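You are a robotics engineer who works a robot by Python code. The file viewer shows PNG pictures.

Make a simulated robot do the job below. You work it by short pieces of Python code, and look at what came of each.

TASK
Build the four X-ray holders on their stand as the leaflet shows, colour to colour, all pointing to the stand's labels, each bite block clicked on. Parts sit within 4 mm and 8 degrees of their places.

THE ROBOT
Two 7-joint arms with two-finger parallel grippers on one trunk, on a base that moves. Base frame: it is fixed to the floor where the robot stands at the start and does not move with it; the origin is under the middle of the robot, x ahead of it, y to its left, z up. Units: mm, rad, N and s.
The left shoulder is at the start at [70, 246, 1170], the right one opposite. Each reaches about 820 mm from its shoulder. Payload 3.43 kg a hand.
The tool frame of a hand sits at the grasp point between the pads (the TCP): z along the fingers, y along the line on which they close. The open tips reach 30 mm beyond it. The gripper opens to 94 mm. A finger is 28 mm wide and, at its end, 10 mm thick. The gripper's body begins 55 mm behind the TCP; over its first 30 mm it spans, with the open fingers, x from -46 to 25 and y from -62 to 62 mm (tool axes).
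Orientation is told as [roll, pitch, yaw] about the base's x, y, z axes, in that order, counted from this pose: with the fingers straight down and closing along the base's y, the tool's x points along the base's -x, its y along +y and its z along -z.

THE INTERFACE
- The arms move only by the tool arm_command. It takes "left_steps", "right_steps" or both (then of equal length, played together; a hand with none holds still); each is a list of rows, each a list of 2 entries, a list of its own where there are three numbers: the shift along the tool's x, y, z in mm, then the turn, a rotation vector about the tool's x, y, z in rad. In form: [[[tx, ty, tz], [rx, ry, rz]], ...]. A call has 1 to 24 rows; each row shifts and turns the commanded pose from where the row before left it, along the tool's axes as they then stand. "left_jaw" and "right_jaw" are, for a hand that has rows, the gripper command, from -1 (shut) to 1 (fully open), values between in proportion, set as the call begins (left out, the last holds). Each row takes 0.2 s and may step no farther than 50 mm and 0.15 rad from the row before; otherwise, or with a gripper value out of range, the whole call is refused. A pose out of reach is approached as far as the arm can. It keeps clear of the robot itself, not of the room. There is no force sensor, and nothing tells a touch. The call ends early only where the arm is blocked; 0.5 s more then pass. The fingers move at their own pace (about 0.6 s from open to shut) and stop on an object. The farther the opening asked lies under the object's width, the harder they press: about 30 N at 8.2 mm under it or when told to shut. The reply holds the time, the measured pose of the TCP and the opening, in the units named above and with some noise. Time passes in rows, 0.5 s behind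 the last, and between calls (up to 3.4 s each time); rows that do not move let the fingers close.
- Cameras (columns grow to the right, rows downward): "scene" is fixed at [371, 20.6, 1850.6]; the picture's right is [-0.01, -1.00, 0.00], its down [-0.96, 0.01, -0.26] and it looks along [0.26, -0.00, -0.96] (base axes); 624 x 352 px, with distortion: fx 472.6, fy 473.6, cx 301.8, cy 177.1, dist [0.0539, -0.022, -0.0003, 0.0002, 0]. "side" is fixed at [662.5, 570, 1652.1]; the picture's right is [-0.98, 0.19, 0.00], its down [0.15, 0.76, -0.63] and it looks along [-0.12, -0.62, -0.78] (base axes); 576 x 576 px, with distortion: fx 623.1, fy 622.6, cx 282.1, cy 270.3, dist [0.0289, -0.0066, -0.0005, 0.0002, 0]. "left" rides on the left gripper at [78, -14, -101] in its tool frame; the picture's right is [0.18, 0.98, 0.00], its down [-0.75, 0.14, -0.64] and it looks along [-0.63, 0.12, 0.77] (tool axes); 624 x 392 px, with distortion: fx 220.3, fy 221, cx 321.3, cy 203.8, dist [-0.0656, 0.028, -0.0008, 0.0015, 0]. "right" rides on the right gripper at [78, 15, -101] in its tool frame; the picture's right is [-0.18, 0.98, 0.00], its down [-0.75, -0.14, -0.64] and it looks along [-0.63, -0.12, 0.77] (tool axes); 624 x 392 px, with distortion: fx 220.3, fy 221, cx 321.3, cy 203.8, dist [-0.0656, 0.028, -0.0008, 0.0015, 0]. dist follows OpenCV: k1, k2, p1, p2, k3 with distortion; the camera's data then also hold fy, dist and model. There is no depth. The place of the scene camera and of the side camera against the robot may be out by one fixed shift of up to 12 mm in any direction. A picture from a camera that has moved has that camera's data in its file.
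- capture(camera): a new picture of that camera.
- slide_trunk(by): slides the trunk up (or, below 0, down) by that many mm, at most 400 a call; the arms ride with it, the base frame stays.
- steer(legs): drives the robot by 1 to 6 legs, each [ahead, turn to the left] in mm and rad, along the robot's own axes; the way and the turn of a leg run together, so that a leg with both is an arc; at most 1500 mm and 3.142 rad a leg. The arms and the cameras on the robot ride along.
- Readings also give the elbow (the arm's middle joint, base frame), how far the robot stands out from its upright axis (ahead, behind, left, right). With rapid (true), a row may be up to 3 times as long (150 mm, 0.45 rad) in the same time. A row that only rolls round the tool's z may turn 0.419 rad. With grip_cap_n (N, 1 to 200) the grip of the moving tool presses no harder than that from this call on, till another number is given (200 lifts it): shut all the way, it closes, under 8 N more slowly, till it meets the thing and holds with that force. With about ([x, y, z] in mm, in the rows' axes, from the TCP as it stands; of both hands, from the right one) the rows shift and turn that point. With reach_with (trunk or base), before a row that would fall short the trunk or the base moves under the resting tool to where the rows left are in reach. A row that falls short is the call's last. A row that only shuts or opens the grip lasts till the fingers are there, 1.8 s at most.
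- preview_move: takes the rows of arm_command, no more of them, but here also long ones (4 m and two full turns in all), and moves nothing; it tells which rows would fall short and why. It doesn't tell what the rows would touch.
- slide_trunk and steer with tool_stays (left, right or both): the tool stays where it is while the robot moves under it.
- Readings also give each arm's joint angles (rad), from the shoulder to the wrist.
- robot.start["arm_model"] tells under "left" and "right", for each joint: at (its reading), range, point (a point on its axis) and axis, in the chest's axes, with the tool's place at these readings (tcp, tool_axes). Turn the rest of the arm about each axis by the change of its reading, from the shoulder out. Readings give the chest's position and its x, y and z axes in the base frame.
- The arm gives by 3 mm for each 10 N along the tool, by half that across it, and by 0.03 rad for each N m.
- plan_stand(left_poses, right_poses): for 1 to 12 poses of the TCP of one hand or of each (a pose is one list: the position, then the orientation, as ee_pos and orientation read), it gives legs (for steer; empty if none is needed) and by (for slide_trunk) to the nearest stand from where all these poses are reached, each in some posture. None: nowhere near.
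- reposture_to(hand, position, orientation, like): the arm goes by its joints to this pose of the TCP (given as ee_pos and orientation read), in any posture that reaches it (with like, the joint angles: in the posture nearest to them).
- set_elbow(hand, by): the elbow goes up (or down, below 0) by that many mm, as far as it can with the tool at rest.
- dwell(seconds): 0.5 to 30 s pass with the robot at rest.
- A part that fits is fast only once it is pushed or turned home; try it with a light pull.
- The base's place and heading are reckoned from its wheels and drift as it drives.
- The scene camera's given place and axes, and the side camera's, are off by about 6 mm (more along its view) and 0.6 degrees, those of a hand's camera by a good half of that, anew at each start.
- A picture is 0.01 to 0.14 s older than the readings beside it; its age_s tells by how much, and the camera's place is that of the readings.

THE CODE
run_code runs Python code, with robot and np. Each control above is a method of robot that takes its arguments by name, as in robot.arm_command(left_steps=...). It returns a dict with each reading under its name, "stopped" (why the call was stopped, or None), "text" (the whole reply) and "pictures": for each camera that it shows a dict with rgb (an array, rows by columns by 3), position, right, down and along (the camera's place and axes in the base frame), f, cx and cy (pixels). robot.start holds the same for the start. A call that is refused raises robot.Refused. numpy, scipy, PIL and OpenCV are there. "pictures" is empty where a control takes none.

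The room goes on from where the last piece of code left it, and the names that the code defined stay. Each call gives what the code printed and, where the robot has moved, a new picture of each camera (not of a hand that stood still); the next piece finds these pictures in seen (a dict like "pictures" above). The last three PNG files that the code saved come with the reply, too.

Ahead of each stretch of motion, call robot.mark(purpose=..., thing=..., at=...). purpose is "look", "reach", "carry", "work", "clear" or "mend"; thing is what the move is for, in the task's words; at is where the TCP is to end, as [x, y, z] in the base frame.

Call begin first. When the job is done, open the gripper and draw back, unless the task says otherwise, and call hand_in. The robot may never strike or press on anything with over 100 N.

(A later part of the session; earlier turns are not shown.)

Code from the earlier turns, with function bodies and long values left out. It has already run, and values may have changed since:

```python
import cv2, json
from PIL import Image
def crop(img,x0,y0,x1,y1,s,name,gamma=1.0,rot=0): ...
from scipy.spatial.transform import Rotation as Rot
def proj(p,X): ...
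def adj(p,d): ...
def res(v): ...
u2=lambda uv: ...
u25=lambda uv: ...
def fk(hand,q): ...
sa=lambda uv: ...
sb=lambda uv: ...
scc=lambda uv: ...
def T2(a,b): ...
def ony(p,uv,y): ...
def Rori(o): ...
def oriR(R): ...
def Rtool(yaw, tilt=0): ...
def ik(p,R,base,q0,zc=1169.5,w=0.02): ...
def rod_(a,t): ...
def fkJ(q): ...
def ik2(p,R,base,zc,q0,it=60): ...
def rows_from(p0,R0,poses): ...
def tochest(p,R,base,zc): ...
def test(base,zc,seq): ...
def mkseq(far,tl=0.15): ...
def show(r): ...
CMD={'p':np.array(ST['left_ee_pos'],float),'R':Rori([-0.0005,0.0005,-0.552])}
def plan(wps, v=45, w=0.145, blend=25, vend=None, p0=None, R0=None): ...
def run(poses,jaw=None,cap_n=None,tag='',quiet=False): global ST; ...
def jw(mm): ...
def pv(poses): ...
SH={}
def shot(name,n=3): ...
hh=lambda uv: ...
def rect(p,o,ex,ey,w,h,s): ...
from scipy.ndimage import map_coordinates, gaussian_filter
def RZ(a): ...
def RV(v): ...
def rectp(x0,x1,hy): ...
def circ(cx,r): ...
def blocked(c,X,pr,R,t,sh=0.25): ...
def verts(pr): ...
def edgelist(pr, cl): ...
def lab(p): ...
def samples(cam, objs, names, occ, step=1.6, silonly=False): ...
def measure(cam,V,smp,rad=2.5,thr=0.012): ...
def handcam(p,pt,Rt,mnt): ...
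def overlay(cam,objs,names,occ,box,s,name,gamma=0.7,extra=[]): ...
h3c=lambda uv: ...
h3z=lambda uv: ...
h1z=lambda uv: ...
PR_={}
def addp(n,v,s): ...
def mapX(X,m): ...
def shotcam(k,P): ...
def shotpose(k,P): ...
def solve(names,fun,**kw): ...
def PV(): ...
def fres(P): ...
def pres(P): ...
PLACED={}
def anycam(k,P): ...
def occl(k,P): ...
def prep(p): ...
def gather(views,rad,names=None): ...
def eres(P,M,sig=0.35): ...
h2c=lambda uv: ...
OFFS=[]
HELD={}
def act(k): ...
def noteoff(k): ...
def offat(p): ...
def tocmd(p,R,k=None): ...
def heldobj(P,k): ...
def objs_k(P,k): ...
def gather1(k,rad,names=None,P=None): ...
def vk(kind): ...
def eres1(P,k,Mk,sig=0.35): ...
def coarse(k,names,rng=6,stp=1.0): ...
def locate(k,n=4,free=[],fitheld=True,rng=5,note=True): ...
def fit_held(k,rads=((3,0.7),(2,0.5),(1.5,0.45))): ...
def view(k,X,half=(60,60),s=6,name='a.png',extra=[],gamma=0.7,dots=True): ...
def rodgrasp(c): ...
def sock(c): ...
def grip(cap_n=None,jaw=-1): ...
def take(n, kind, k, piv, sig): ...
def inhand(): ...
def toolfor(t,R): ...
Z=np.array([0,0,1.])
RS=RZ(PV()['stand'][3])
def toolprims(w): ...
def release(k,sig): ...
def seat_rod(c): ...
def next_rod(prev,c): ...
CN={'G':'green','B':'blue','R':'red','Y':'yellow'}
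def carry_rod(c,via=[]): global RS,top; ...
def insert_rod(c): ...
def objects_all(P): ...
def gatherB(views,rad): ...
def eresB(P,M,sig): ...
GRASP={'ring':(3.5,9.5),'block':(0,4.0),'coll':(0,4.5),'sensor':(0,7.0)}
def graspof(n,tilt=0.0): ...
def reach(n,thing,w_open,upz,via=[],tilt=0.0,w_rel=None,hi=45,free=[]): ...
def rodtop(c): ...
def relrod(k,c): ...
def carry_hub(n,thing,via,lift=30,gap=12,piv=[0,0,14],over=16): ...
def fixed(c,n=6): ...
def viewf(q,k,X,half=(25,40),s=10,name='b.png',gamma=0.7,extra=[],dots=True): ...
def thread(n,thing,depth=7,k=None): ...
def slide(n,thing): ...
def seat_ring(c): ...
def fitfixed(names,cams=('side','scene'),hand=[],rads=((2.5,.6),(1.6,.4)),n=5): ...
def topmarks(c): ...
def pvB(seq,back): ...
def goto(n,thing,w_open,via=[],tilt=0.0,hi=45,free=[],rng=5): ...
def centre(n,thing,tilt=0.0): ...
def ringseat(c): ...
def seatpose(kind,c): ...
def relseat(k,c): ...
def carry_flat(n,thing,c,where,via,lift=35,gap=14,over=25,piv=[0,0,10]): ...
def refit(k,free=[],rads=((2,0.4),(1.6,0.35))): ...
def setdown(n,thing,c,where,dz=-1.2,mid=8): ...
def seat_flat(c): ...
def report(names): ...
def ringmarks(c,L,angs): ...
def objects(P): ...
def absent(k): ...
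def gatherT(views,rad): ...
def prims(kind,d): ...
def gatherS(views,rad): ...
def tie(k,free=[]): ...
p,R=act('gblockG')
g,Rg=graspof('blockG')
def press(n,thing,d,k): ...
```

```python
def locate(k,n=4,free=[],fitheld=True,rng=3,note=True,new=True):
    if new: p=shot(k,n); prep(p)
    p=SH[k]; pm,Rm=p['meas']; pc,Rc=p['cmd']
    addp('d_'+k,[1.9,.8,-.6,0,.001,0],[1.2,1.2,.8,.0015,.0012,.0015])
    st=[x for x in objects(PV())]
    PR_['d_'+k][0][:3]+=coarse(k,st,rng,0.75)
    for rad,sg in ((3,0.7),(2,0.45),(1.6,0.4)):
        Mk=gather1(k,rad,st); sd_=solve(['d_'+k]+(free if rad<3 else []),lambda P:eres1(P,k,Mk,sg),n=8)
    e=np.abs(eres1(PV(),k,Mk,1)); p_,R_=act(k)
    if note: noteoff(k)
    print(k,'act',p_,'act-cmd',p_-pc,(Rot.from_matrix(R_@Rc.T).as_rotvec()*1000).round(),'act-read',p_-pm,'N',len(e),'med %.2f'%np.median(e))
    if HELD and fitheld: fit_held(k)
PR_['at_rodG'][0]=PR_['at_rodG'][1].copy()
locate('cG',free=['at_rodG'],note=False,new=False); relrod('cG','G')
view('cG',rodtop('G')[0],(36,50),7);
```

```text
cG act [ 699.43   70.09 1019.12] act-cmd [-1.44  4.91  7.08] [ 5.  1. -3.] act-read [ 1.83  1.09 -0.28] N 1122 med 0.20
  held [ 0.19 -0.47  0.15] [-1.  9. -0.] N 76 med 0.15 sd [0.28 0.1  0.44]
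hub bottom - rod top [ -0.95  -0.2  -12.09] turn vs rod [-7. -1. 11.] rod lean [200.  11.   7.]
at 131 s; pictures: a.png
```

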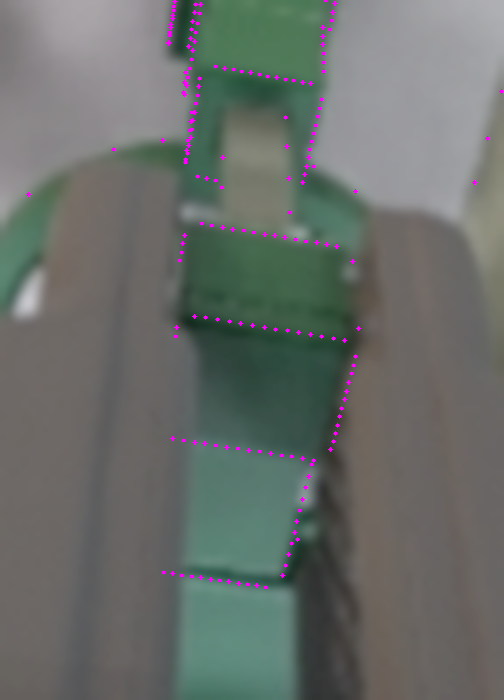

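```python
def pull(n,thing,k,lift=4.0):
    c=n[-1]; p,R=act(k); o=[o for o in OFFS if o[3]=='p'+n][-1]
    tgt=CMD['p'].copy(); tgt[2]=p[2]+lift-o[1][2]
    robot.mark(purpose='work',thing='light pull on the '+thing,at=tgt.tolist())
    p0=CMD['p'].copy(); run([(p0+(tgt-p0)*s,CMD['R']) for s in(.45,.8,1)],tag='pull '+n)
    # stand only for the hand's place, then the rod's height with a wide prior
    sv={m:[a.copy() for a in PR_[m]] for m in('at_rod'+c,'at_ring'+c,'at_coll'+c)}
    locate('u'+n,note=False); hz=act('u'+n)[0][2]-p[2]
    P=PV(); cam=shotcam('u'+n,P); O=objs_k(P,'u'+n); L=lab(cam); sc=[]
    gx=np.stack([gaussian_filter(a,0.7,order=(0,1)) for a in L],-1); gy=np.stack([gaussian_filter(a,0.7,order=(1,0)) for a in L],-1)
    sm=samples(cam,O,['rod'+c,'ring'+c],occl('u'+n,P)); X=[];X2=[]
    for m,(I,J,S) in sm.items():
        V=vk(O[m][0])@O[m][1].T+O[m][2]; x=V[I]*(1-S[:,None])+V[J]*S[:,None]; X.append(x); X2.append(x+(V[J]-V[I])*.01)
    X=np.concatenate(X);X2=np.concatenate(X2); tg=proj(cam,X2)-proj(cam,X); tg/=np.linalg.norm(tg,axis=1,keepdims=True)
    dzs=np.arange(-2,8.1,.5)
    for dz in dzs:
        u=proj(cam,X+Z*dz).astype(np.float32)[None]; g=cv2.remap(gx,u[...,0],u[...,1],1)[0]*(-tg[:,1:2])+cv2.remap(gy,u[...,0],u[...,1],1)[0]*tg[:,0:1]; sc.append(np.sqrt(np.linalg.norm(g,axis=1)).sum())
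    print('hand rose %.1f; rod and ring rose %.1f'%(hz,dzs[np.argmax(sc)]),np.round(sc,0))
    return hz,dzs[np.argmax(sc)]
Qa=fixed('side',4)
hz,rz=pull('blockG','green bite block','cG')
Qb=fixed('side',4)
u=proj(Qa,sock('G')+Z*45)[0].astype(int)
im=np.hstack([q['rgb'][u[1]-30:u[1]+25,u[0]-20:u[0]+60] for q in(Qa,Qb)]); crop(im,0,0,160,55,9,'b.png',0.7)
Image.fromarray(np.hstack([view(k,sock('G')+Z*45,(36,36),8,None) for k in('cG','ublockG')])).save('a.png')
```

```text
pull blockG n 3 t 132.2 cmd [ 700.87   65.18 1023.8 ] err [-1.77  4.02  0.4 ] mrad [ 5.  5. -2.] w 17.0 q [2.042, 1.033, 1.049, 1.47, -0.766, -1.803, -1.452] stop None
ublockG act [ 700.41   70.33 1023.13] act-cmd [-0.46  5.15 -0.67] [ 3.  8. -2.] act-read [ 1.31  1.13 -1.07] N 1131 med 0.20
  held [ 0.21 -0.56  0.22] [-1.  6. -5.] N 64 med 0.13 sd [0.29 0.12 0.46]
hand rose 4.0; rod and ring rose 3.0 [17. 17. 17. 18. 18. 19. 19. 20. 20. 20. 20. 20. 20. 19. 19. 19. 18. 18. 18. 17. 17.]
at 132 s; pictures: scene, left, side, b.png, a.png
```

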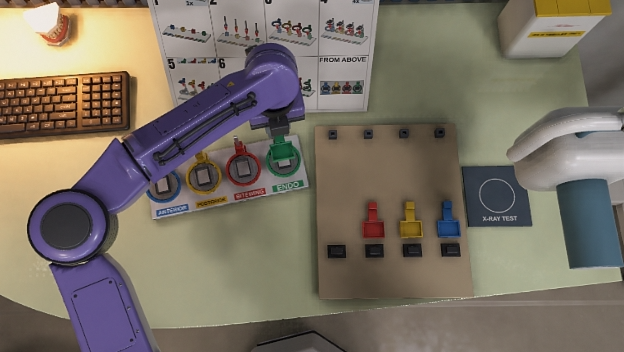

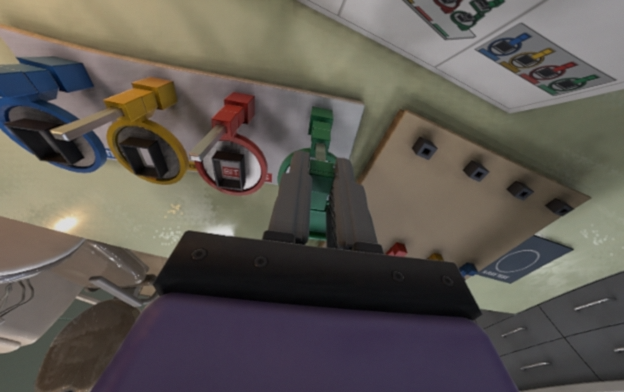

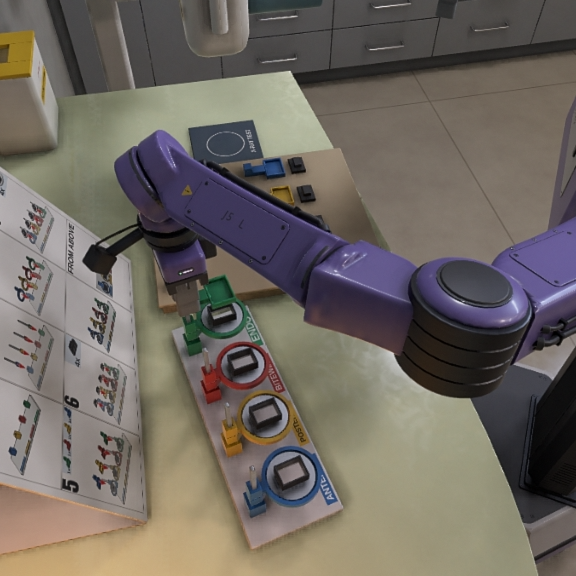

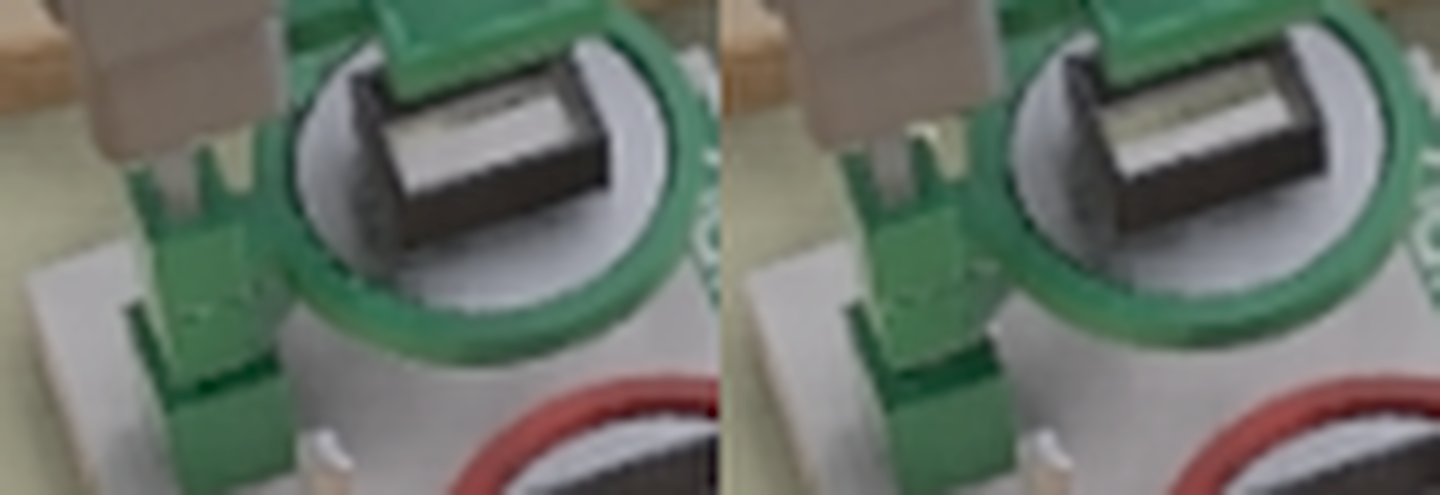

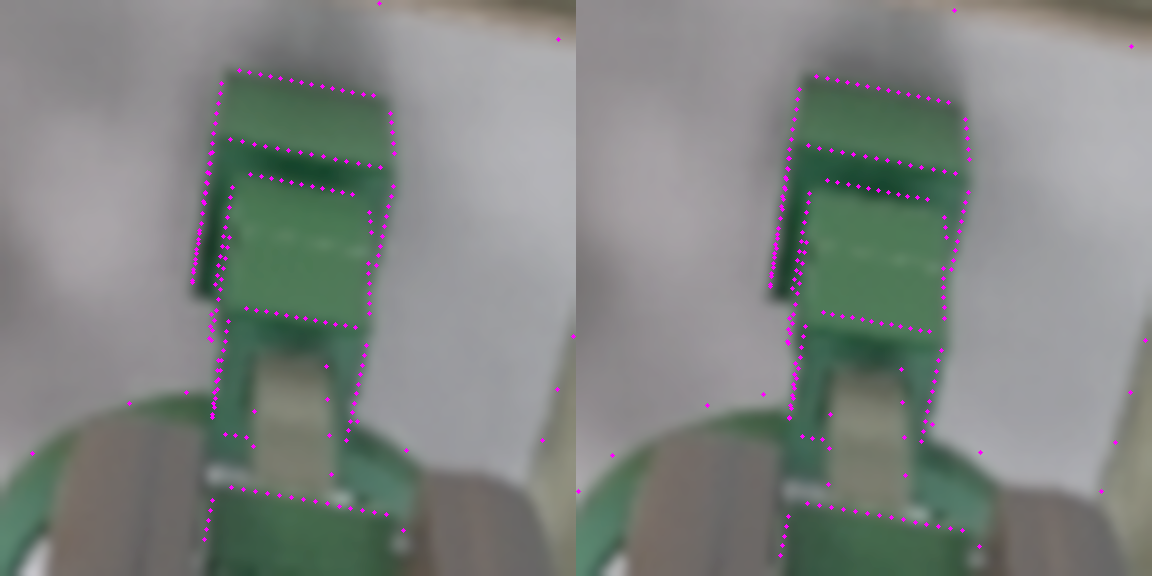

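```python
def reseat(n,thing):
    c=n[-1]; robot.mark(purpose='work',thing='seat the '+CN[c]+' holder again',at=(CMD['p']-Z*5.5).tolist())
    p0=CMD['p'].copy(); run([(p0-Z*3.5,CMD['R']),(p0-Z*5.5,CMD['R'])],tag='reseat')
    tp,Rr=rodtop(c); addp('at_'+n,[*(tp-Z*12.2),PV()['stand'][3],0,-0.01],[.7,.7,.7,.03,.02,.02]); PLACED[n]='block'; HELD.clear()
reseat('blockG','green bite block')
reach('blockR','red bite block',30,1058,via=[[640,-10,1040]],w_rel=30,hi=50)
Q=fitfixed(['blockG'],cams=('side','scene'))
viewf(Q['side'],'gblockR',sock('G')+[-25,0,70],(50,45),8);
```

```text
reseat n 2 t 132.9 cmd [ 700.87   65.18 1018.3 ] err [-2.17  2.02  0.9 ] mrad [ 7.  6. -1.] w 17.0 q [2.035, 1.03, 1.045, 1.47, -0.773, -1.792, -1.454] stop None
reach blockR n 10 t 136.0 cmd [ 567.52 -122.84  931.61] err [-3.22  3.44  1.69] mrad [5. 0. 1.] w 29.7 q [1.838, 0.621, 1.093, 1.618, -0.935, -1.482, -1.23] stop None
gblockR act [ 566.99 -118.95  932.62] act-cmd [-0.52  3.89  1.01] [5. 2. 1.] act-read [ 2.69  0.45 -0.68] N 433 med 0.22
grasp point in tool [ 0.01 -0.09  1.65] rot [-2.99 -2.83 -0.21]
blockG [ -1.07  -0.93 101.79] yaw -0.8 tilt [-0.13 -1.  ]
at 136 s; pictures: scene, left, side, b.png
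```

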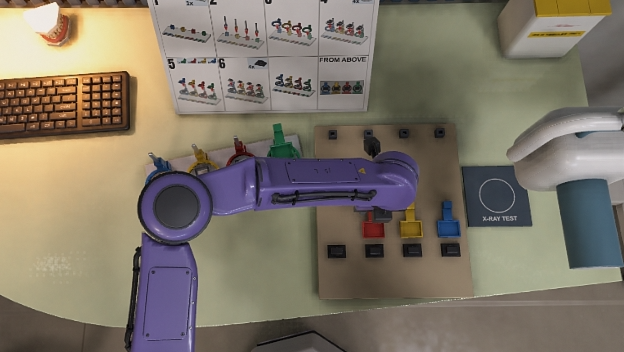

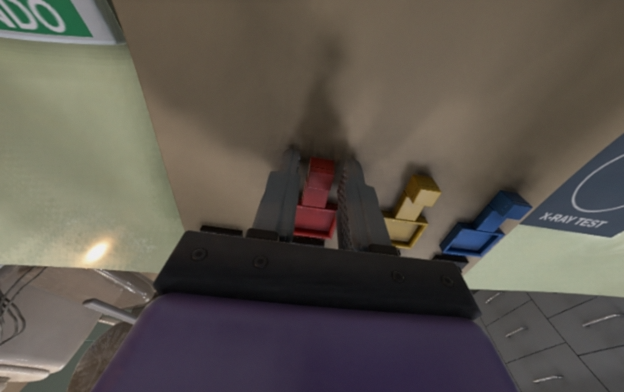

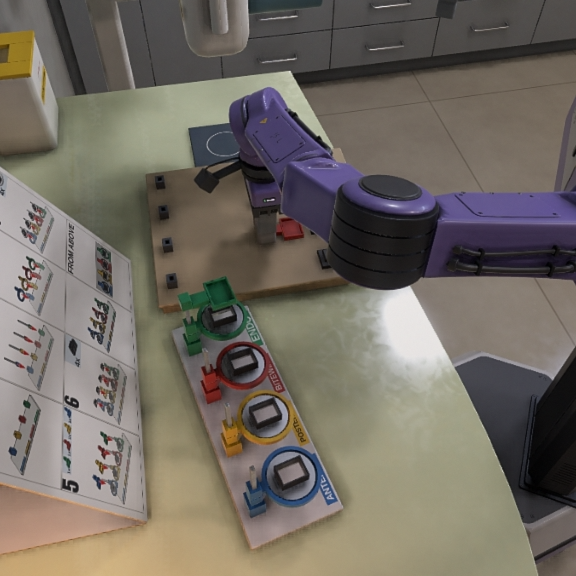

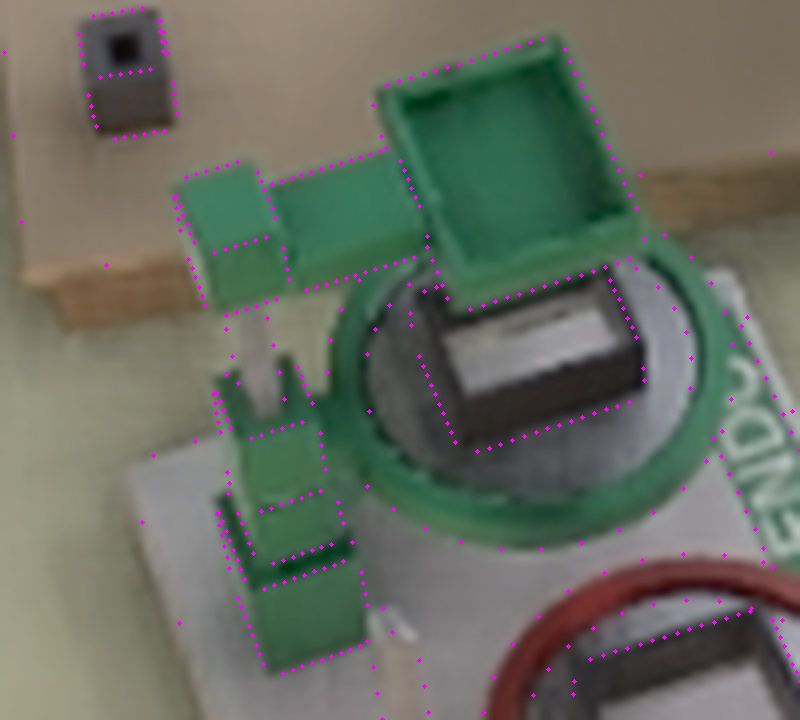

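```python
v=PR_['at_blockG']; v[1]=v[0].copy()
carry_hub('blockR','red bite block',via=[[625,-20,1062]],lift=50,gap=13,piv=[0,0,10],over=14)
```

```text
grip n 1 t 136.5 cmd [ 567.52 -122.84  931.61] err [-3.02  3.94  1.49] mrad [5. 0. 1.] w 17.1 q [1.838, 0.623, 1.093, 1.618, -0.935, -1.482, -1.232] stop None
held at [-0.1   0.   36.15] pitch 6.6
hover blockR n 12 t 139.5 cmd [ 682.55  145.28 1046.77] err [-3.55  5.12 -1.17] mrad [ 4. -3.  1.] w 17.1 q [2.213, 1.295, 0.991, 1.639, -0.778, -1.955, -1.438] stop None
pblockR act [ 681.26  151.62 1045.64] act-cmd [-1.29  6.33 -1.13] [ 3.  1. -1.] act-read [2.26 1.22 0.04] N 1138 med 0.23
  held [ 0.38 -0.4   0.52] [  1. -12.   5.] N 81 med 0.28 sd [0.19 0.1  0.3 ]
hub bottom - rod top [ 0.06  1.01 12.96] turn vs rod [  7. -14.  23.] rod lean [198.  -2.  -0.]
at 139 s; pictures: scene, left, side, a.png
```

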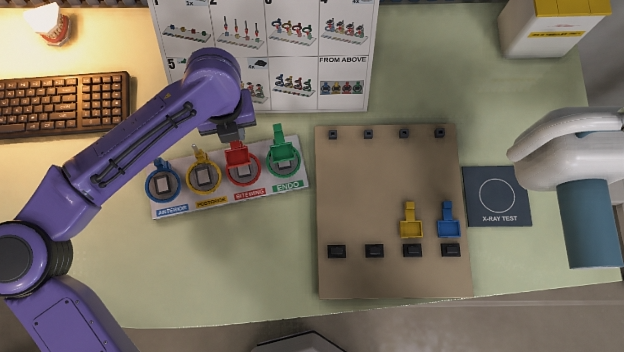

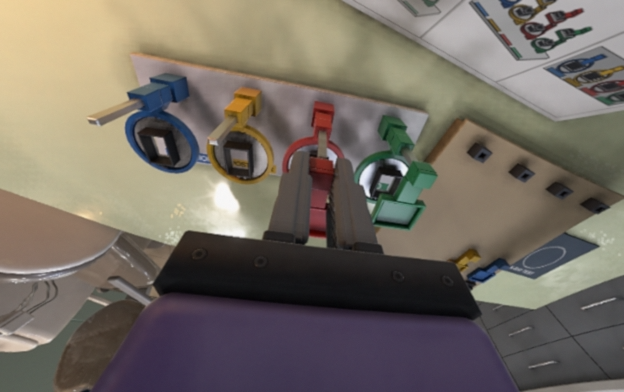

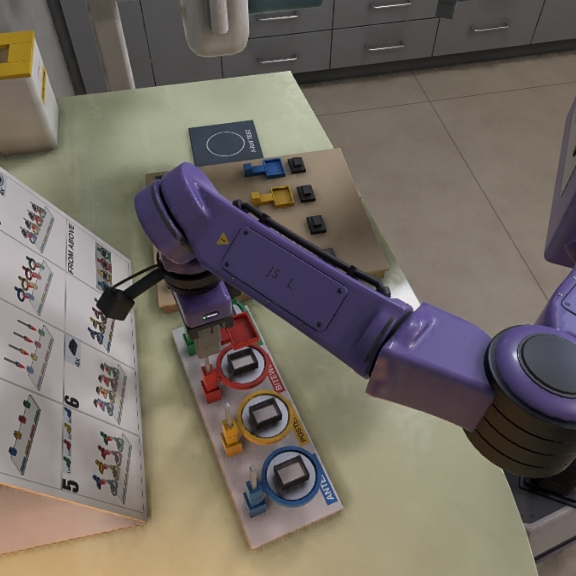

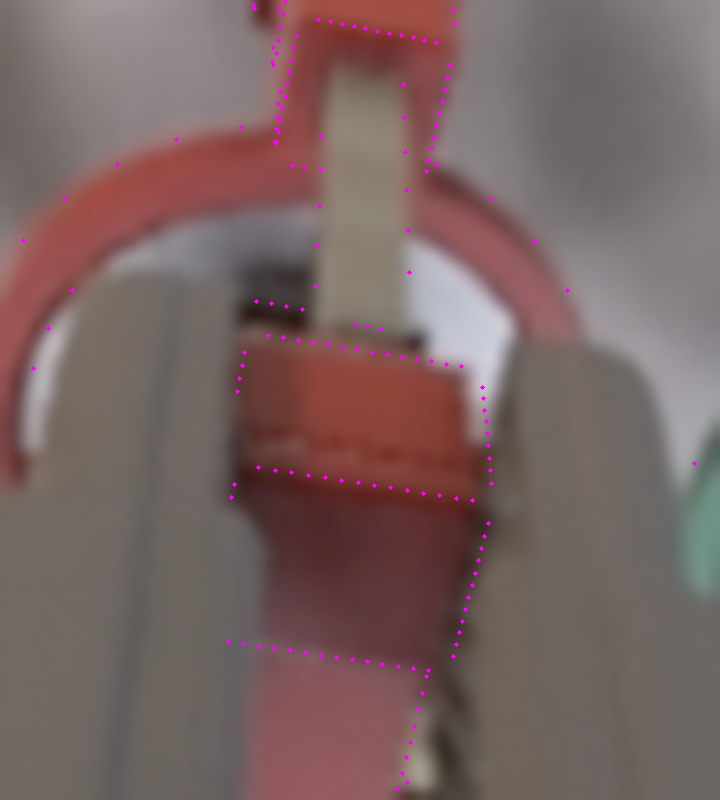

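```python
def click(n,thing):
    PR_['in_'+n][0][4]*=0.5
    e=thread(n,thing,depth=6)
    if not(abs(e[2]+6)<1.6 and np.abs(e[:2]).max()<2): print('NOT THREADED'); view('t'+n,rodtop(n[-1])[0],(36,40),8); return False
    c=n[-1]; e=press(n,thing,20.3+e[2],'c'+c)
    if e[2]>-11.2: print('SHALLOW'); view('c'+c,rodtop(c)[0],(36,40),8); return False
    Qa=fixed('side',3); hz,rz=pull(n,thing,'c'+c); Qb=fixed('side',3)
    u=proj(Qa,sock(c)+Z*45)[0].astype(int)
    im=np.hstack([q['rgb'][u[1]-30:u[1]+25,u[0]-20:u[0]+40] for q in(Qa,Qb)]); a=cv2.resize(im,None,fx=7,fy=7,interpolation=cv2.INTER_LANCZOS4)
    b=np.hstack([view(k,sock(c)+Z*45,(30,30),7,None) for k in('c'+c,'u'+n)]); Image.fromarray(np.vstack([(255*(a/255.)**.7).astype(np.uint8),b])).save('a.png')
    return True
click('blockR','red bite block')
```

```text
thread blockR n 4 t 140.9 cmd [ 683.02  144.52 1027.82] err [-1.82  2.68 -1.12] mrad [3. 0. 6.] w 17.1 q [2.131, 1.304, 1.038, 1.641, -0.815, -1.909, -1.461] stop None
tblockR act [ 681.86  149.64 1026.35] act-cmd [-1.16  5.12 -1.47] [1. 4. 5.] act-read [ 0.66  2.44 -0.35] N 1198 med 0.22
  held [ 0.1  -0.52  0.32] [ 1. -7.  8.] N 79 med 0.23 sd [0.18 0.1  0.29]
hub bottom - rod top [-0.42 -0.78 -6.54] turn vs rod [-5.  3. 28.] rod lean [196.   3.  -0.]
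press blockR n 4 t 141.9 cmd [ 683.02  144.52 1014.06] err [-2.82  3.48  8.34] mrad [ 5. -5.  5.] w 17.1 q [2.119, 1.299, 1.031, 1.637, -0.836, -1.881, -1.475] stop None
cR act [ 681.97  149.09 1020.68] act-cmd [-1.04  4.57  6.62] [ 5. -1.  4.] act-read [ 1.77  1.09 -1.72] N 1194 med 0.24
  held [-0.   -0.45  0.45] [  2. -21.   6.] N 81 med 0.22 sd [0.28 0.1  0.44]
hub bottom - rod top [ -0.05  -0.44 -12.07] turn vs rod [ -8. -16.  25.] rod lean [196.   9.   0.]
pull blockR n 3 t 143.1 cmd [ 683.02  144.52 1025.81] err [-1.82  3.08  1.49] mrad [2. 2. 5.] w 17.1 q [2.135, 1.299, 1.03, 1.634, -0.813, -1.906, -1.466] stop None
ublockR act [ 682.79  149.5  1025.57] act-cmd [-0.23  4.98 -0.24] [1. 6. 5.] act-read [ 1.59  1.9  -1.73] N 1152 med 0.22
  held [ 0.01 -0.5   0.54] [  0. -23.   3.] N 77 med 0.18 sd [0.27 0.1  0.44]
hand rose 4.9; rod and ring rose 4.0 [14. 15. 15. 16. 16. 17. 17. 18. 18. 18. 19. 19. 19. 19. 19. 19. 18. 18. 18. 18. 17.]
at 143 s; pictures: scene, left, side, a.png
```

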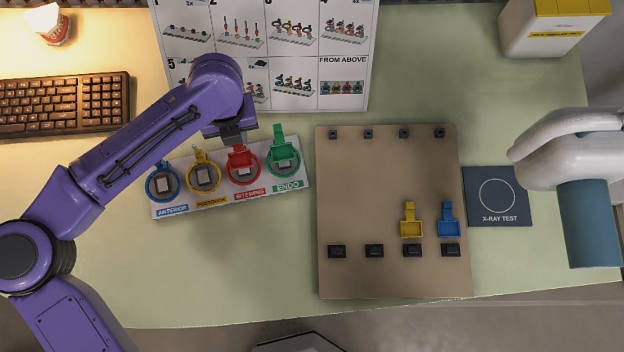

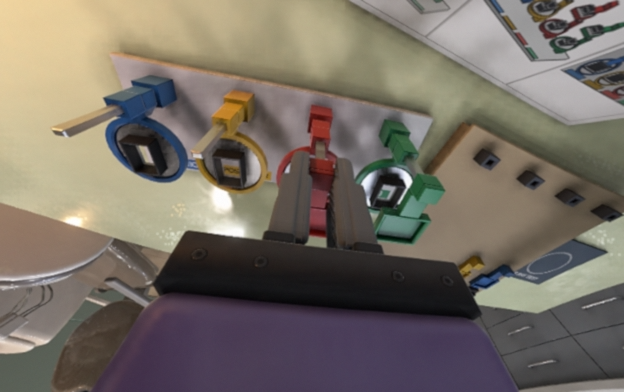

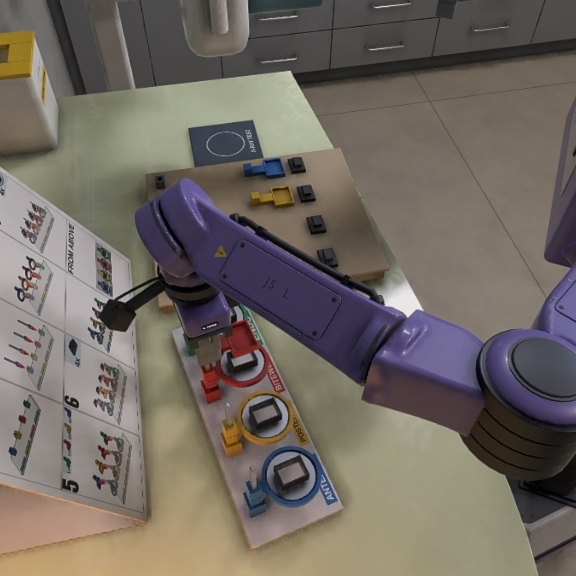

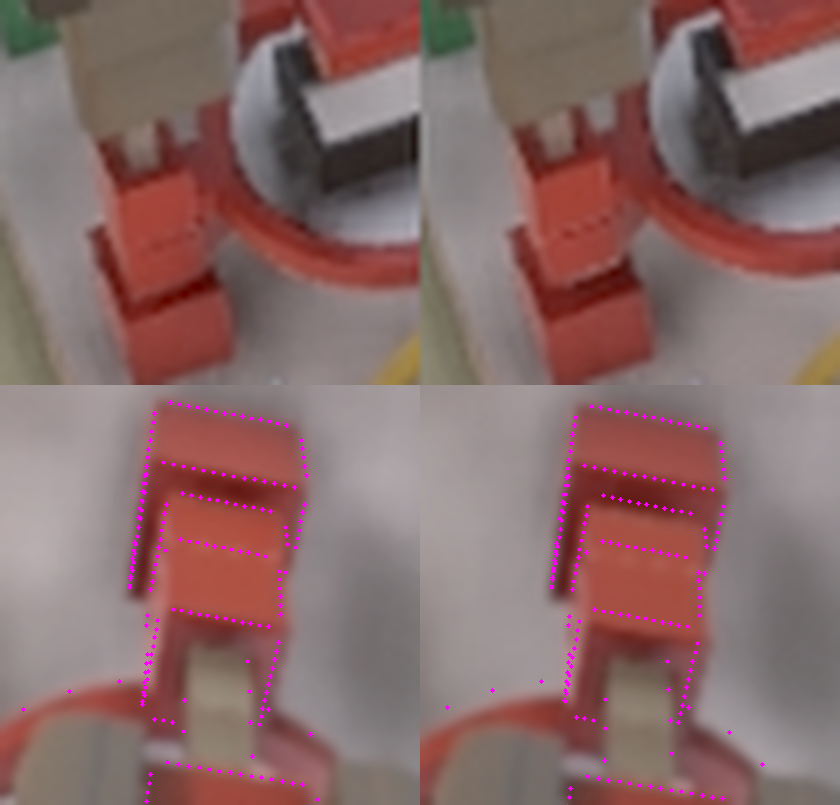

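```python
def reseat(n,thing):
    c=n[-1]; d=act('u'+n)[0][2]-act('c'+c)[0][2]+1.3
    robot.mark(purpose='work',thing='seat the '+CN[c]+' holder again',at=(CMD['p']-Z*d).tolist())
    p0=CMD['p'].copy(); run([(p0-Z*d*.65,CMD['R']),(p0-Z*d,CMD['R'])],tag='reseat')
    tp,Rr=rodtop(c); addp('at_'+n,[*(tp-Z*12.2),PV()['stand'][3],0,-0.015],[.7,.7,.7,.03,.02,.02]); PLACED[n]='block'; HELD.clear()
reseat('blockR','red bite block')
reach('blockY','yellow bite block',30,1060,via=[[625,-10,1052]],w_rel=30,hi=45)
Q=fitfixed(['blockR','blockG'],cams=('side',))
g,Rg=graspof('blockY'); p,R=act('gblockY'); e=R.T@(g-p)
if abs(e[1])<2 and abs(e[0])<3 and abs(e[2])<2.5:
    carry_hub('blockY','yellow bite block',via=[[615,-20,1062]],lift=45,gap=13,piv=[0,0,10],over=14)
```

```text
reseat n 2 t 143.8 cmd [ 683.02  144.52 1019.62] err [-2.72  2.78  1.28] mrad [ 2. -1.  6.] w 17.1 q [2.126, 1.302, 1.026, 1.637, -0.827, -1.885, -1.477] stop None
reach blockY n 13 t 147.4 cmd [ 569.12 -197.94  930.27] err [-3.02  3.44 -0.07] mrad [ 0. -3.  1.] w 29.9 q [1.78, 0.367, 1.11, 1.33, -0.848, -1.484, -1.272] stop None
gblockY act [ 568.97 -192.74  929.65] act-cmd [-0.15  5.2  -0.62] [ 1. -1.  2.] act-read [ 2.87  1.76 -0.55] N 267 med 0.28
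grasp point in tool [-0.36  0.88 -1.36] rot [ 3.4  -3.   -2.92]
blockR [ -1.32  -0.39 101.93] yaw 0.4 tilt [-0.65 -0.97]
blockG [ -1.31  -0.69 101.89] yaw -1.2 tilt [-0.18 -0.47]
grip n 1 t 148.0 cmd [ 569.12 -197.94  930.27] err [-3.12  3.54 -0.07] mrad [ 0. -3.  0.] w 17.0 q [1.78, 0.365, 1.108, 1.328, -0.848, -1.484, -1.272] stop None
held at [-0.48  0.   33.14] pitch 6.8
hover blockY n 14 t 151.3 cmd [ 666.4   224.56 1043.63] err [-1.9   4.44  0.57] mrad [ 2. -3.  6.] w 17.0 q [2.347, 1.545, 0.955, 1.719, -0.805, -2.128, -1.463] stop None
pblockY act [ 666.2  230.6 1042.6] act-cmd [-0.19  6.04 -1.03] [-1.  1.  5.] act-read [ 1.7  1.6 -1.6] N 1175 med 0.21
  held [ 0.08 -0.35  0.49] [-1. -6. 12.] N 72 med 0.37 sd [0.2  0.11 0.3 ]
hub bottom - rod top [ 1.37  0.76 13.11] turn vs rod [-3. -9. 13.] rod lean [223.  -1.   1.]
at 151 s; pictures: scene, left, side, a.png
```

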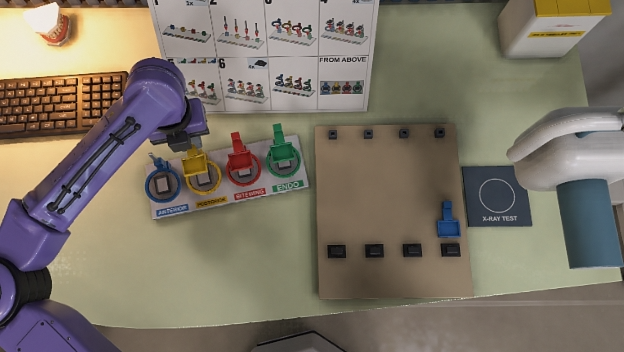

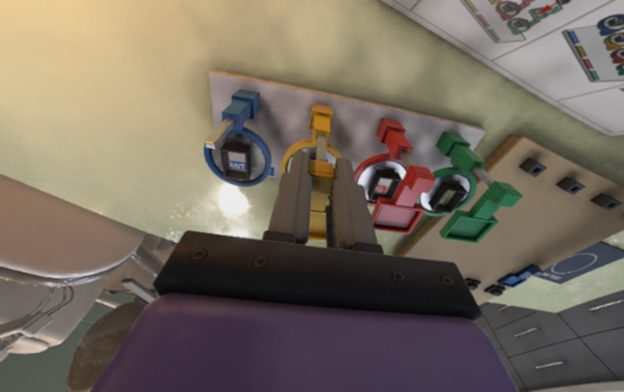

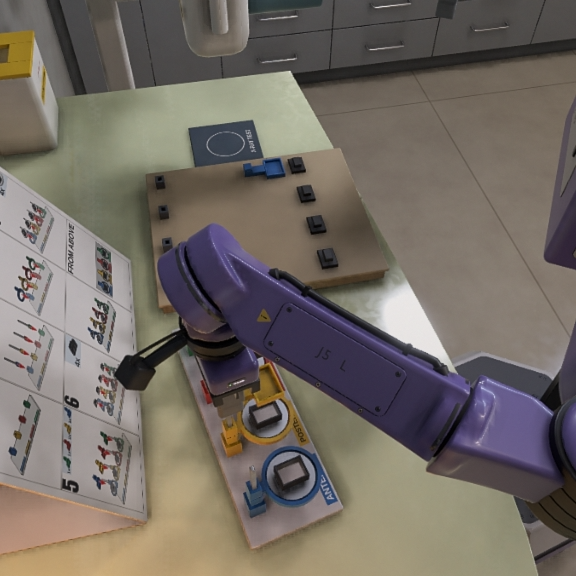

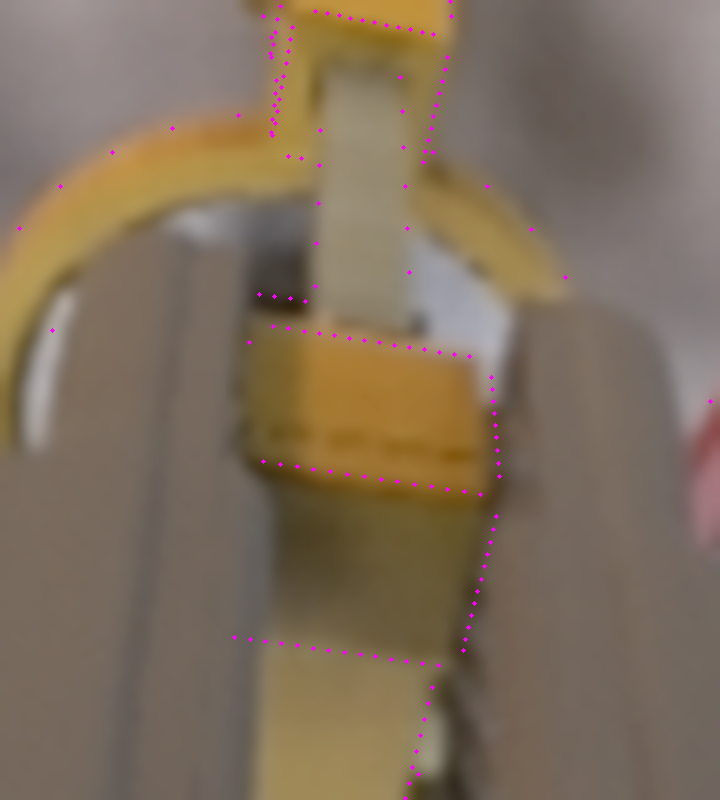

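```python
click('blockY','yellow bite block')
```

```text
thread blockY n 4 t 152.5 cmd [ 665.45  223.45 1024.52] err [-1.55  4.25 -0.32] mrad [-1.  1.  1.] w 17.0 q [2.323, 1.55, 0.93, 1.726, -0.845, -2.065, -1.518] stop None
tblockY act [ 665.25  229.13 1023.47] act-cmd [-0.2   5.68 -1.05] [-3.  5.  3.] act-read [ 1.35  1.43 -0.73] N 1227 med 0.23
  held [-0.03 -0.47  0.38] [-0. -4.  8.] N 71 med 0.28 sd [0.19 0.1  0.29]
hub bottom - rod top [-0.12 -0.32 -6.15] turn vs rod [ -2.   4. -12.] rod lean [221.   1.  -0.]
press blockY n 4 t 153.6 cmd [ 665.45  223.45 1010.36] err [-2.65  3.45  8.34] mrad [ 1. -9.  3.] w 17.0 q [2.313, 1.553, 0.92, 1.731, -0.876, -2.03, -1.536] stop None
cY act [ 664.38  228.46 1017.47] act-cmd [-1.07  5.01  7.1 ] [-1. -5.  4.] act-read [ 1.58  1.56 -1.23] N 1223 med 0.23
  held [ 0.22 -0.46  0.99] [ -0. -14.   6.] N 74 med 0.31 sd [0.3  0.12 0.47]
hub bottom - rod top [ -0.36  -0.41 -11.54] turn vs rod [ -6. -16. -10.] rod lean [218.   5.   0.]
pull blockY n 3 t 154.7 cmd [ 665.45  223.45 1022.49] err [-1.65  3.75 -1.79] mrad [ 1. -0.  5.] w 17.0 q [2.321, 1.552, 0.923, 1.733, -0.855, -2.054, -1.518] stop None
ublockY act [ 665.1   228.54 1020.11] act-cmd [-0.35  5.09 -2.38] [-1.  4.  4.] act-read [ 1.3   1.34 -0.59] N 1227 med 0.24
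  held [ 0.27 -0.45  1.13] [ -0. -17.   7.] N 72 med 0.29 sd [0.3  0.11 0.46]
hand rose 2.6; rod and ring rose 2.5 [16. 17. 18. 18. 19. 19. 19. 20. 20. 20. 20. 20. 19. 19. 19. 18. 18. 18. 17. 17. 17.]
at 155 s; pictures: scene, left, side, a.png
```

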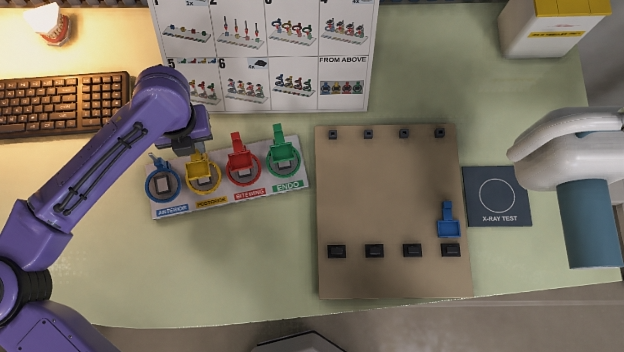

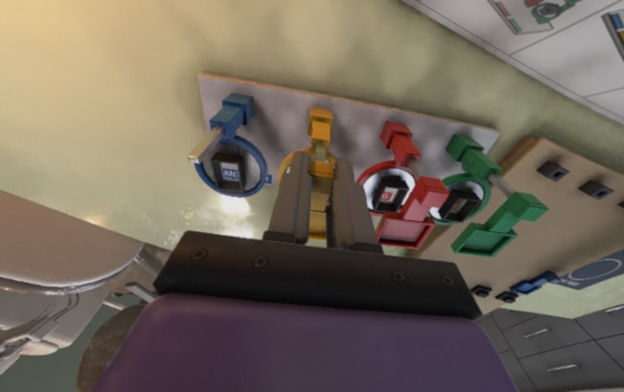

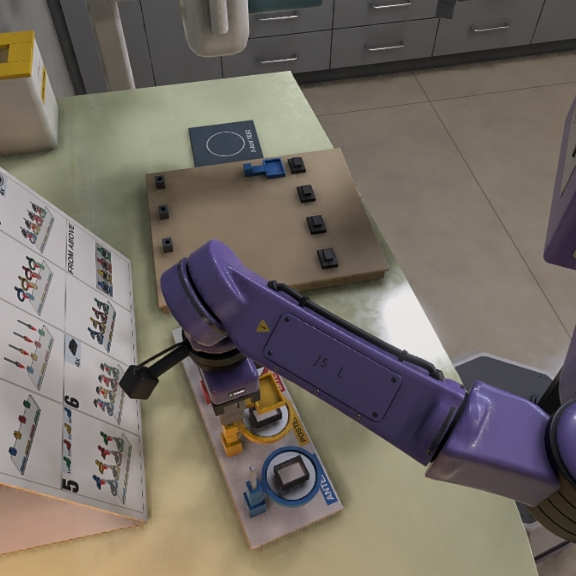

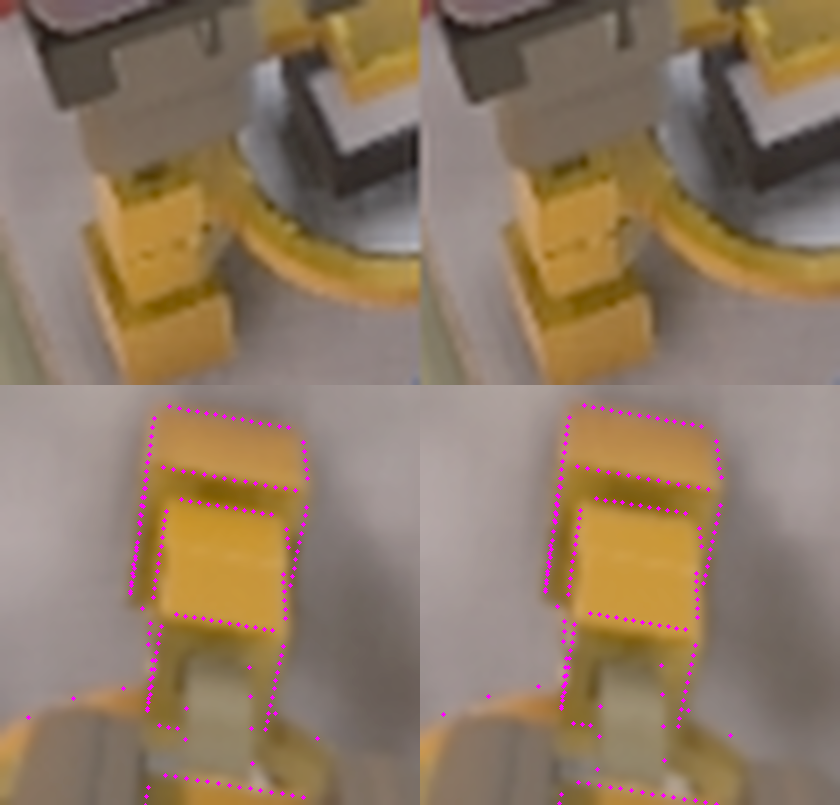

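```python
def patchshift(k1,k2,X,h=(9,7)):
    u=proj(shotcam(k1,PV()),X)[0].round().astype(int); A=SH[k1]['rgb'].astype(np.float32); B=SH[k2]['rgb'].astype(np.float32)
    yy,xx=np.mgrid[u[1]-h[1]:u[1]+h[1]+1,u[0]-h[0]:u[0]+h[0]+1].astype(np.float32); a=A[yy.astype(int),xx.astype(int)]; best=(1e9,)
    for dx in np.arange(-2,2.01,.125):
        for dy in np.arange(-4,4.01,.125):
            b=cv2.remap(B,xx+np.float32(dx),yy+np.float32(dy),cv2.INTER_CUBIC); e=((a-a.mean((0,1))-b+b.mean((0,1)))**2).mean()
            if e<best[0]: best=(e,dx,dy)
    return np.array(best[1:]), proj(shotcam(k2,PV()),X)[0]-proj(shotcam(k1,PV()),X)[0]
for c in 'GRY':
    print(c,'ring hub top: seen shift, shift if left behind',*patchshift('c'+c,'ublock'+c,sock(c)+Z*66+RS[:,0]*5),'| socket',*patchshift('c'+c,'ublock'+c,sock(c)+Z*5+RS[:,0]*10))
```

```text
G ring hub top: seen shift, shift if left behind [-0.12  0.  ] [-0.03 -1.49] | socket [-0.5  -1.38] [ 0.04 -1.22]
R ring hub top: seen shift, shift if left behind [0. 0.] [ 0.06 -2.  ] | socket [-0.12 -1.62] [ 0.01 -1.55]
Y ring hub top: seen shift, shift if left behind [ 0.25 -0.12] [ 0.01 -1.19] | socket [ 0.   -1.12] [ 0.18 -1.17]
at 155 s; pictures: none, as the robot has not moved
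```

```python
def clearance(poses):
    boxes=[((548,-700,1085),(648,-318,1320)),((578,-330,1145),(612,-287,1340)),((420,-450,1105),(550,-357,1205))]; out=[]
    for p,R in poses:
        pts=[(p+R@np.array(v),r) for v,r in [((0,0,-190),52),((0,0,-150),42),((92,-14,-115),26),((50,-10,-135),12),((0,50,-80),30),((0,-50,-80),30),((-10,0,-215),42)]]
        out.append(min(np.linalg.norm(np.maximum(np.maximum(np.array(lo)-x,x-np.array(hi)),0))-r for x,r in pts for lo,hi in boxes))
    return np.round(out)
reseat('blockY','yellow bite block')
TB=0.37; GRASP['block']=(0,3.0)
g,Rg=graspof('blockB',TB); gp,gR=tocmd(g,Rg); up=CMD['p'].copy(); up[2]=1060
via=[[612,0,1055],[570,-150,995]]
ps=plan([(up,CMD['R'])]+[(np.array(v,float),gR) for v in via]+[(gp+Z*30,gR),(gp,gR)],blend=22,vend=10); print(clearance(ps))
assert clearance(ps).min()>20
reach('blockB','blue bite block',30,1060,via=via,w_rel=30,hi=30,tilt=TB)
view('gblockB',objects(PV())['blockB'][2]+[-20,0,8],(50,60),6,gamma=0.6);
```

```text
reseat n 2 t 155.7 cmd [ 665.45  223.45 1018.55] err [-1.25  4.85  0.85] mrad [1. 1. 5.] w 17.0 q [2.318, 1.552, 0.92, 1.73, -0.859, -2.046, -1.527] stop None
[436. 417. 372. 328. 285. 242. 201. 164. 130. 103.  74.  38.  17.  21.  19.  20.]
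Traceback (most recent call last):
  File "code73", line 13, in <module>
    assert clearance(ps).min()>20
           ^^^^^^^^^^^^^^^^^^^^^^
AssertionError
at 156 s; pictures: scene, side
```

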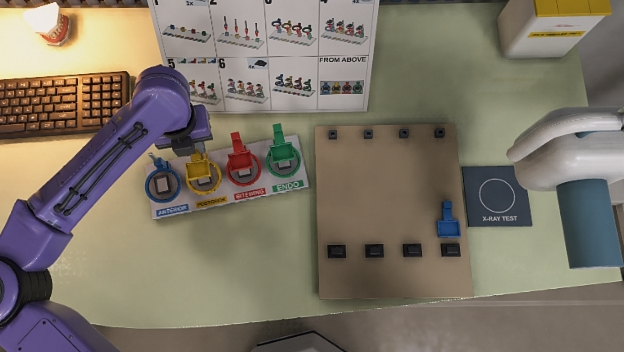

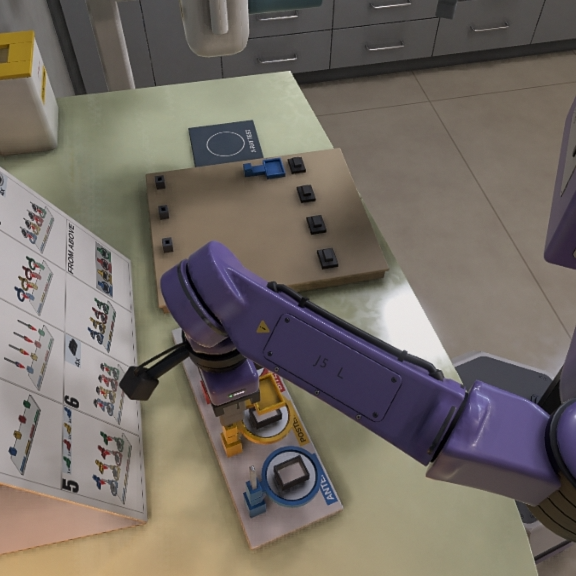

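```python
TB=0.43
g,Rg=graspof('blockB',TB); gp,gR=tocmd(g,Rg)
via=[[612,0,1055],[562,-150,990]]
ps=plan([(up,CMD['R'])]+[(np.array(v,float),gR) for v in via]+[(gp+Z*27,gR),(gp,gR)],blend=22,vend=10); cl=clearance([(p+(g-gp),R) for p,R in ps]); print(cl)
assert cl.min()>24
reach('blockB','blue bite block',32,1060,via=via,w_rel=32,hi=27,tilt=TB)
view('gblockB',objects(PV())['blockB'][2]+[-20,0,8],(50,60),6,gamma=0.6);
```

```text
[441. 422. 377. 333. 289. 247. 206. 170. 139. 114.  85.  50.  27.  31.  30.  32.]
reach blockB n 16 t 159.9 cmd [ 557.77 -273.7   933.14] err [-2.77  2.6   0.96] mrad [ 0.  1. -1.] w 32.1 q [1.766, 0.089, 1.096, 1.253, -1.236, -1.504, -0.935] stop None
gblockB act [ 555.18 -269.55  932.44] act-cmd [-2.59  4.14 -0.7 ] [ 4.  3. -1.] act-read [ 0.18  1.55 -1.66] N 161 med 0.25
grasp point in tool [ 1.98 -1.07  0.64] rot [-0.83  2.99 -5.37]
at 160 s; pictures: scene, left, side, a.png
```

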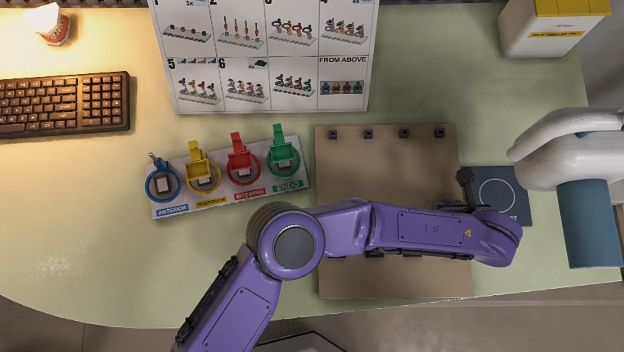

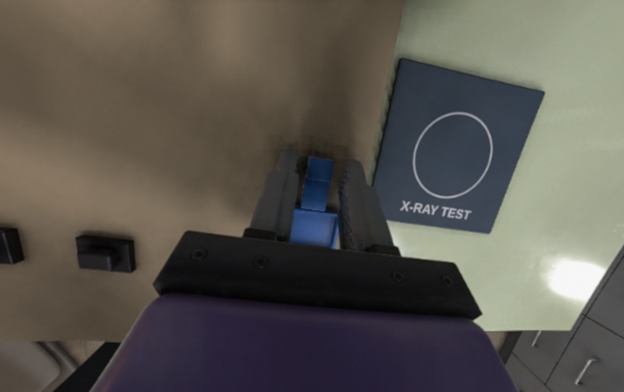

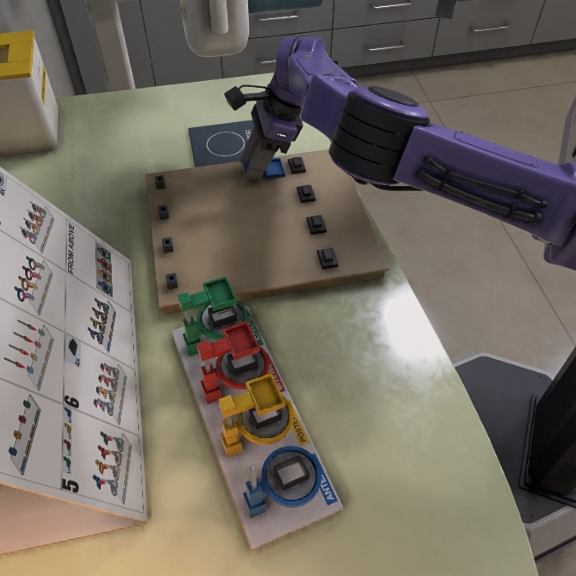

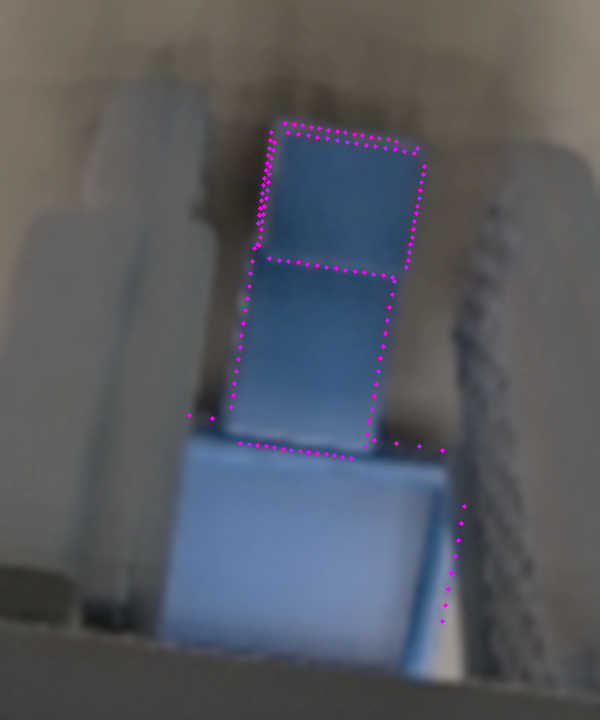

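```python
Q=fitfixed(['blockY','blockR','blockG'],cams=('side','scene'))
for c in 'YRG': v=PR_['at_block'+c]; v[1]=v[0].copy(); v[2]=np.array([.3,.3,.3,.015,.01,.01])
PR_['at_rodB'][0]=PR_['at_rodB'][1].copy()
carry_hub('blockB','blue bite block',via=[[560,-150,988,0],[598,-10,1062]],lift=26,gap=11,piv=[0,0,10],over=16)
```

```text
blockY [ -1.52  -0.27 101.55] yaw -0.5 tilt [-0.08  0.01]
blockR [ -1.59  -0.57 101.74] yaw -0.1 tilt [-0.78 -0.05]
blockG [ -1.08  -0.64 101.66] yaw -0.5 tilt [-0.02 -1.28]
grip n 1 t 160.6 cmd [ 557.77 -273.7   933.14] err [-2.07  3.1  -0.14] mrad [-1. -1. -2.] w 16.8 q [1.768, 0.091, 1.096, 1.257, -1.237, -1.503, -0.934] stop None
held at [-1.62  0.   38.67] pitch 430.8
hover blockB n 17 t 164.5 cmd [ 634.36  300.08 1044.51] err [-1.26  3.52 -0.41] mrad [ 3. -2. -3.] w 16.8 q [2.485, 2.068, 1.042, 2.14, -1.332, -2.178, -1.583] stop None
pblockB act [ 632.17  303.12 1042.75] act-cmd [-2.19  3.04 -1.76] [ 1. -0. -3.] act-read [-0.93 -0.48 -1.35] N 912 med 0.26
  held [-0.27 -0.14 -0.14] [-1. 38.  9.] N 74 med 0.20 sd [0.06 0.09 0.32]
hub bottom - rod top [-2.07 -1.99 10.01] turn vs rod [-1. 40. -1.] rod lean [223.  -0.  -3.]
at 165 s; pictures: scene, left, side, a.png
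```

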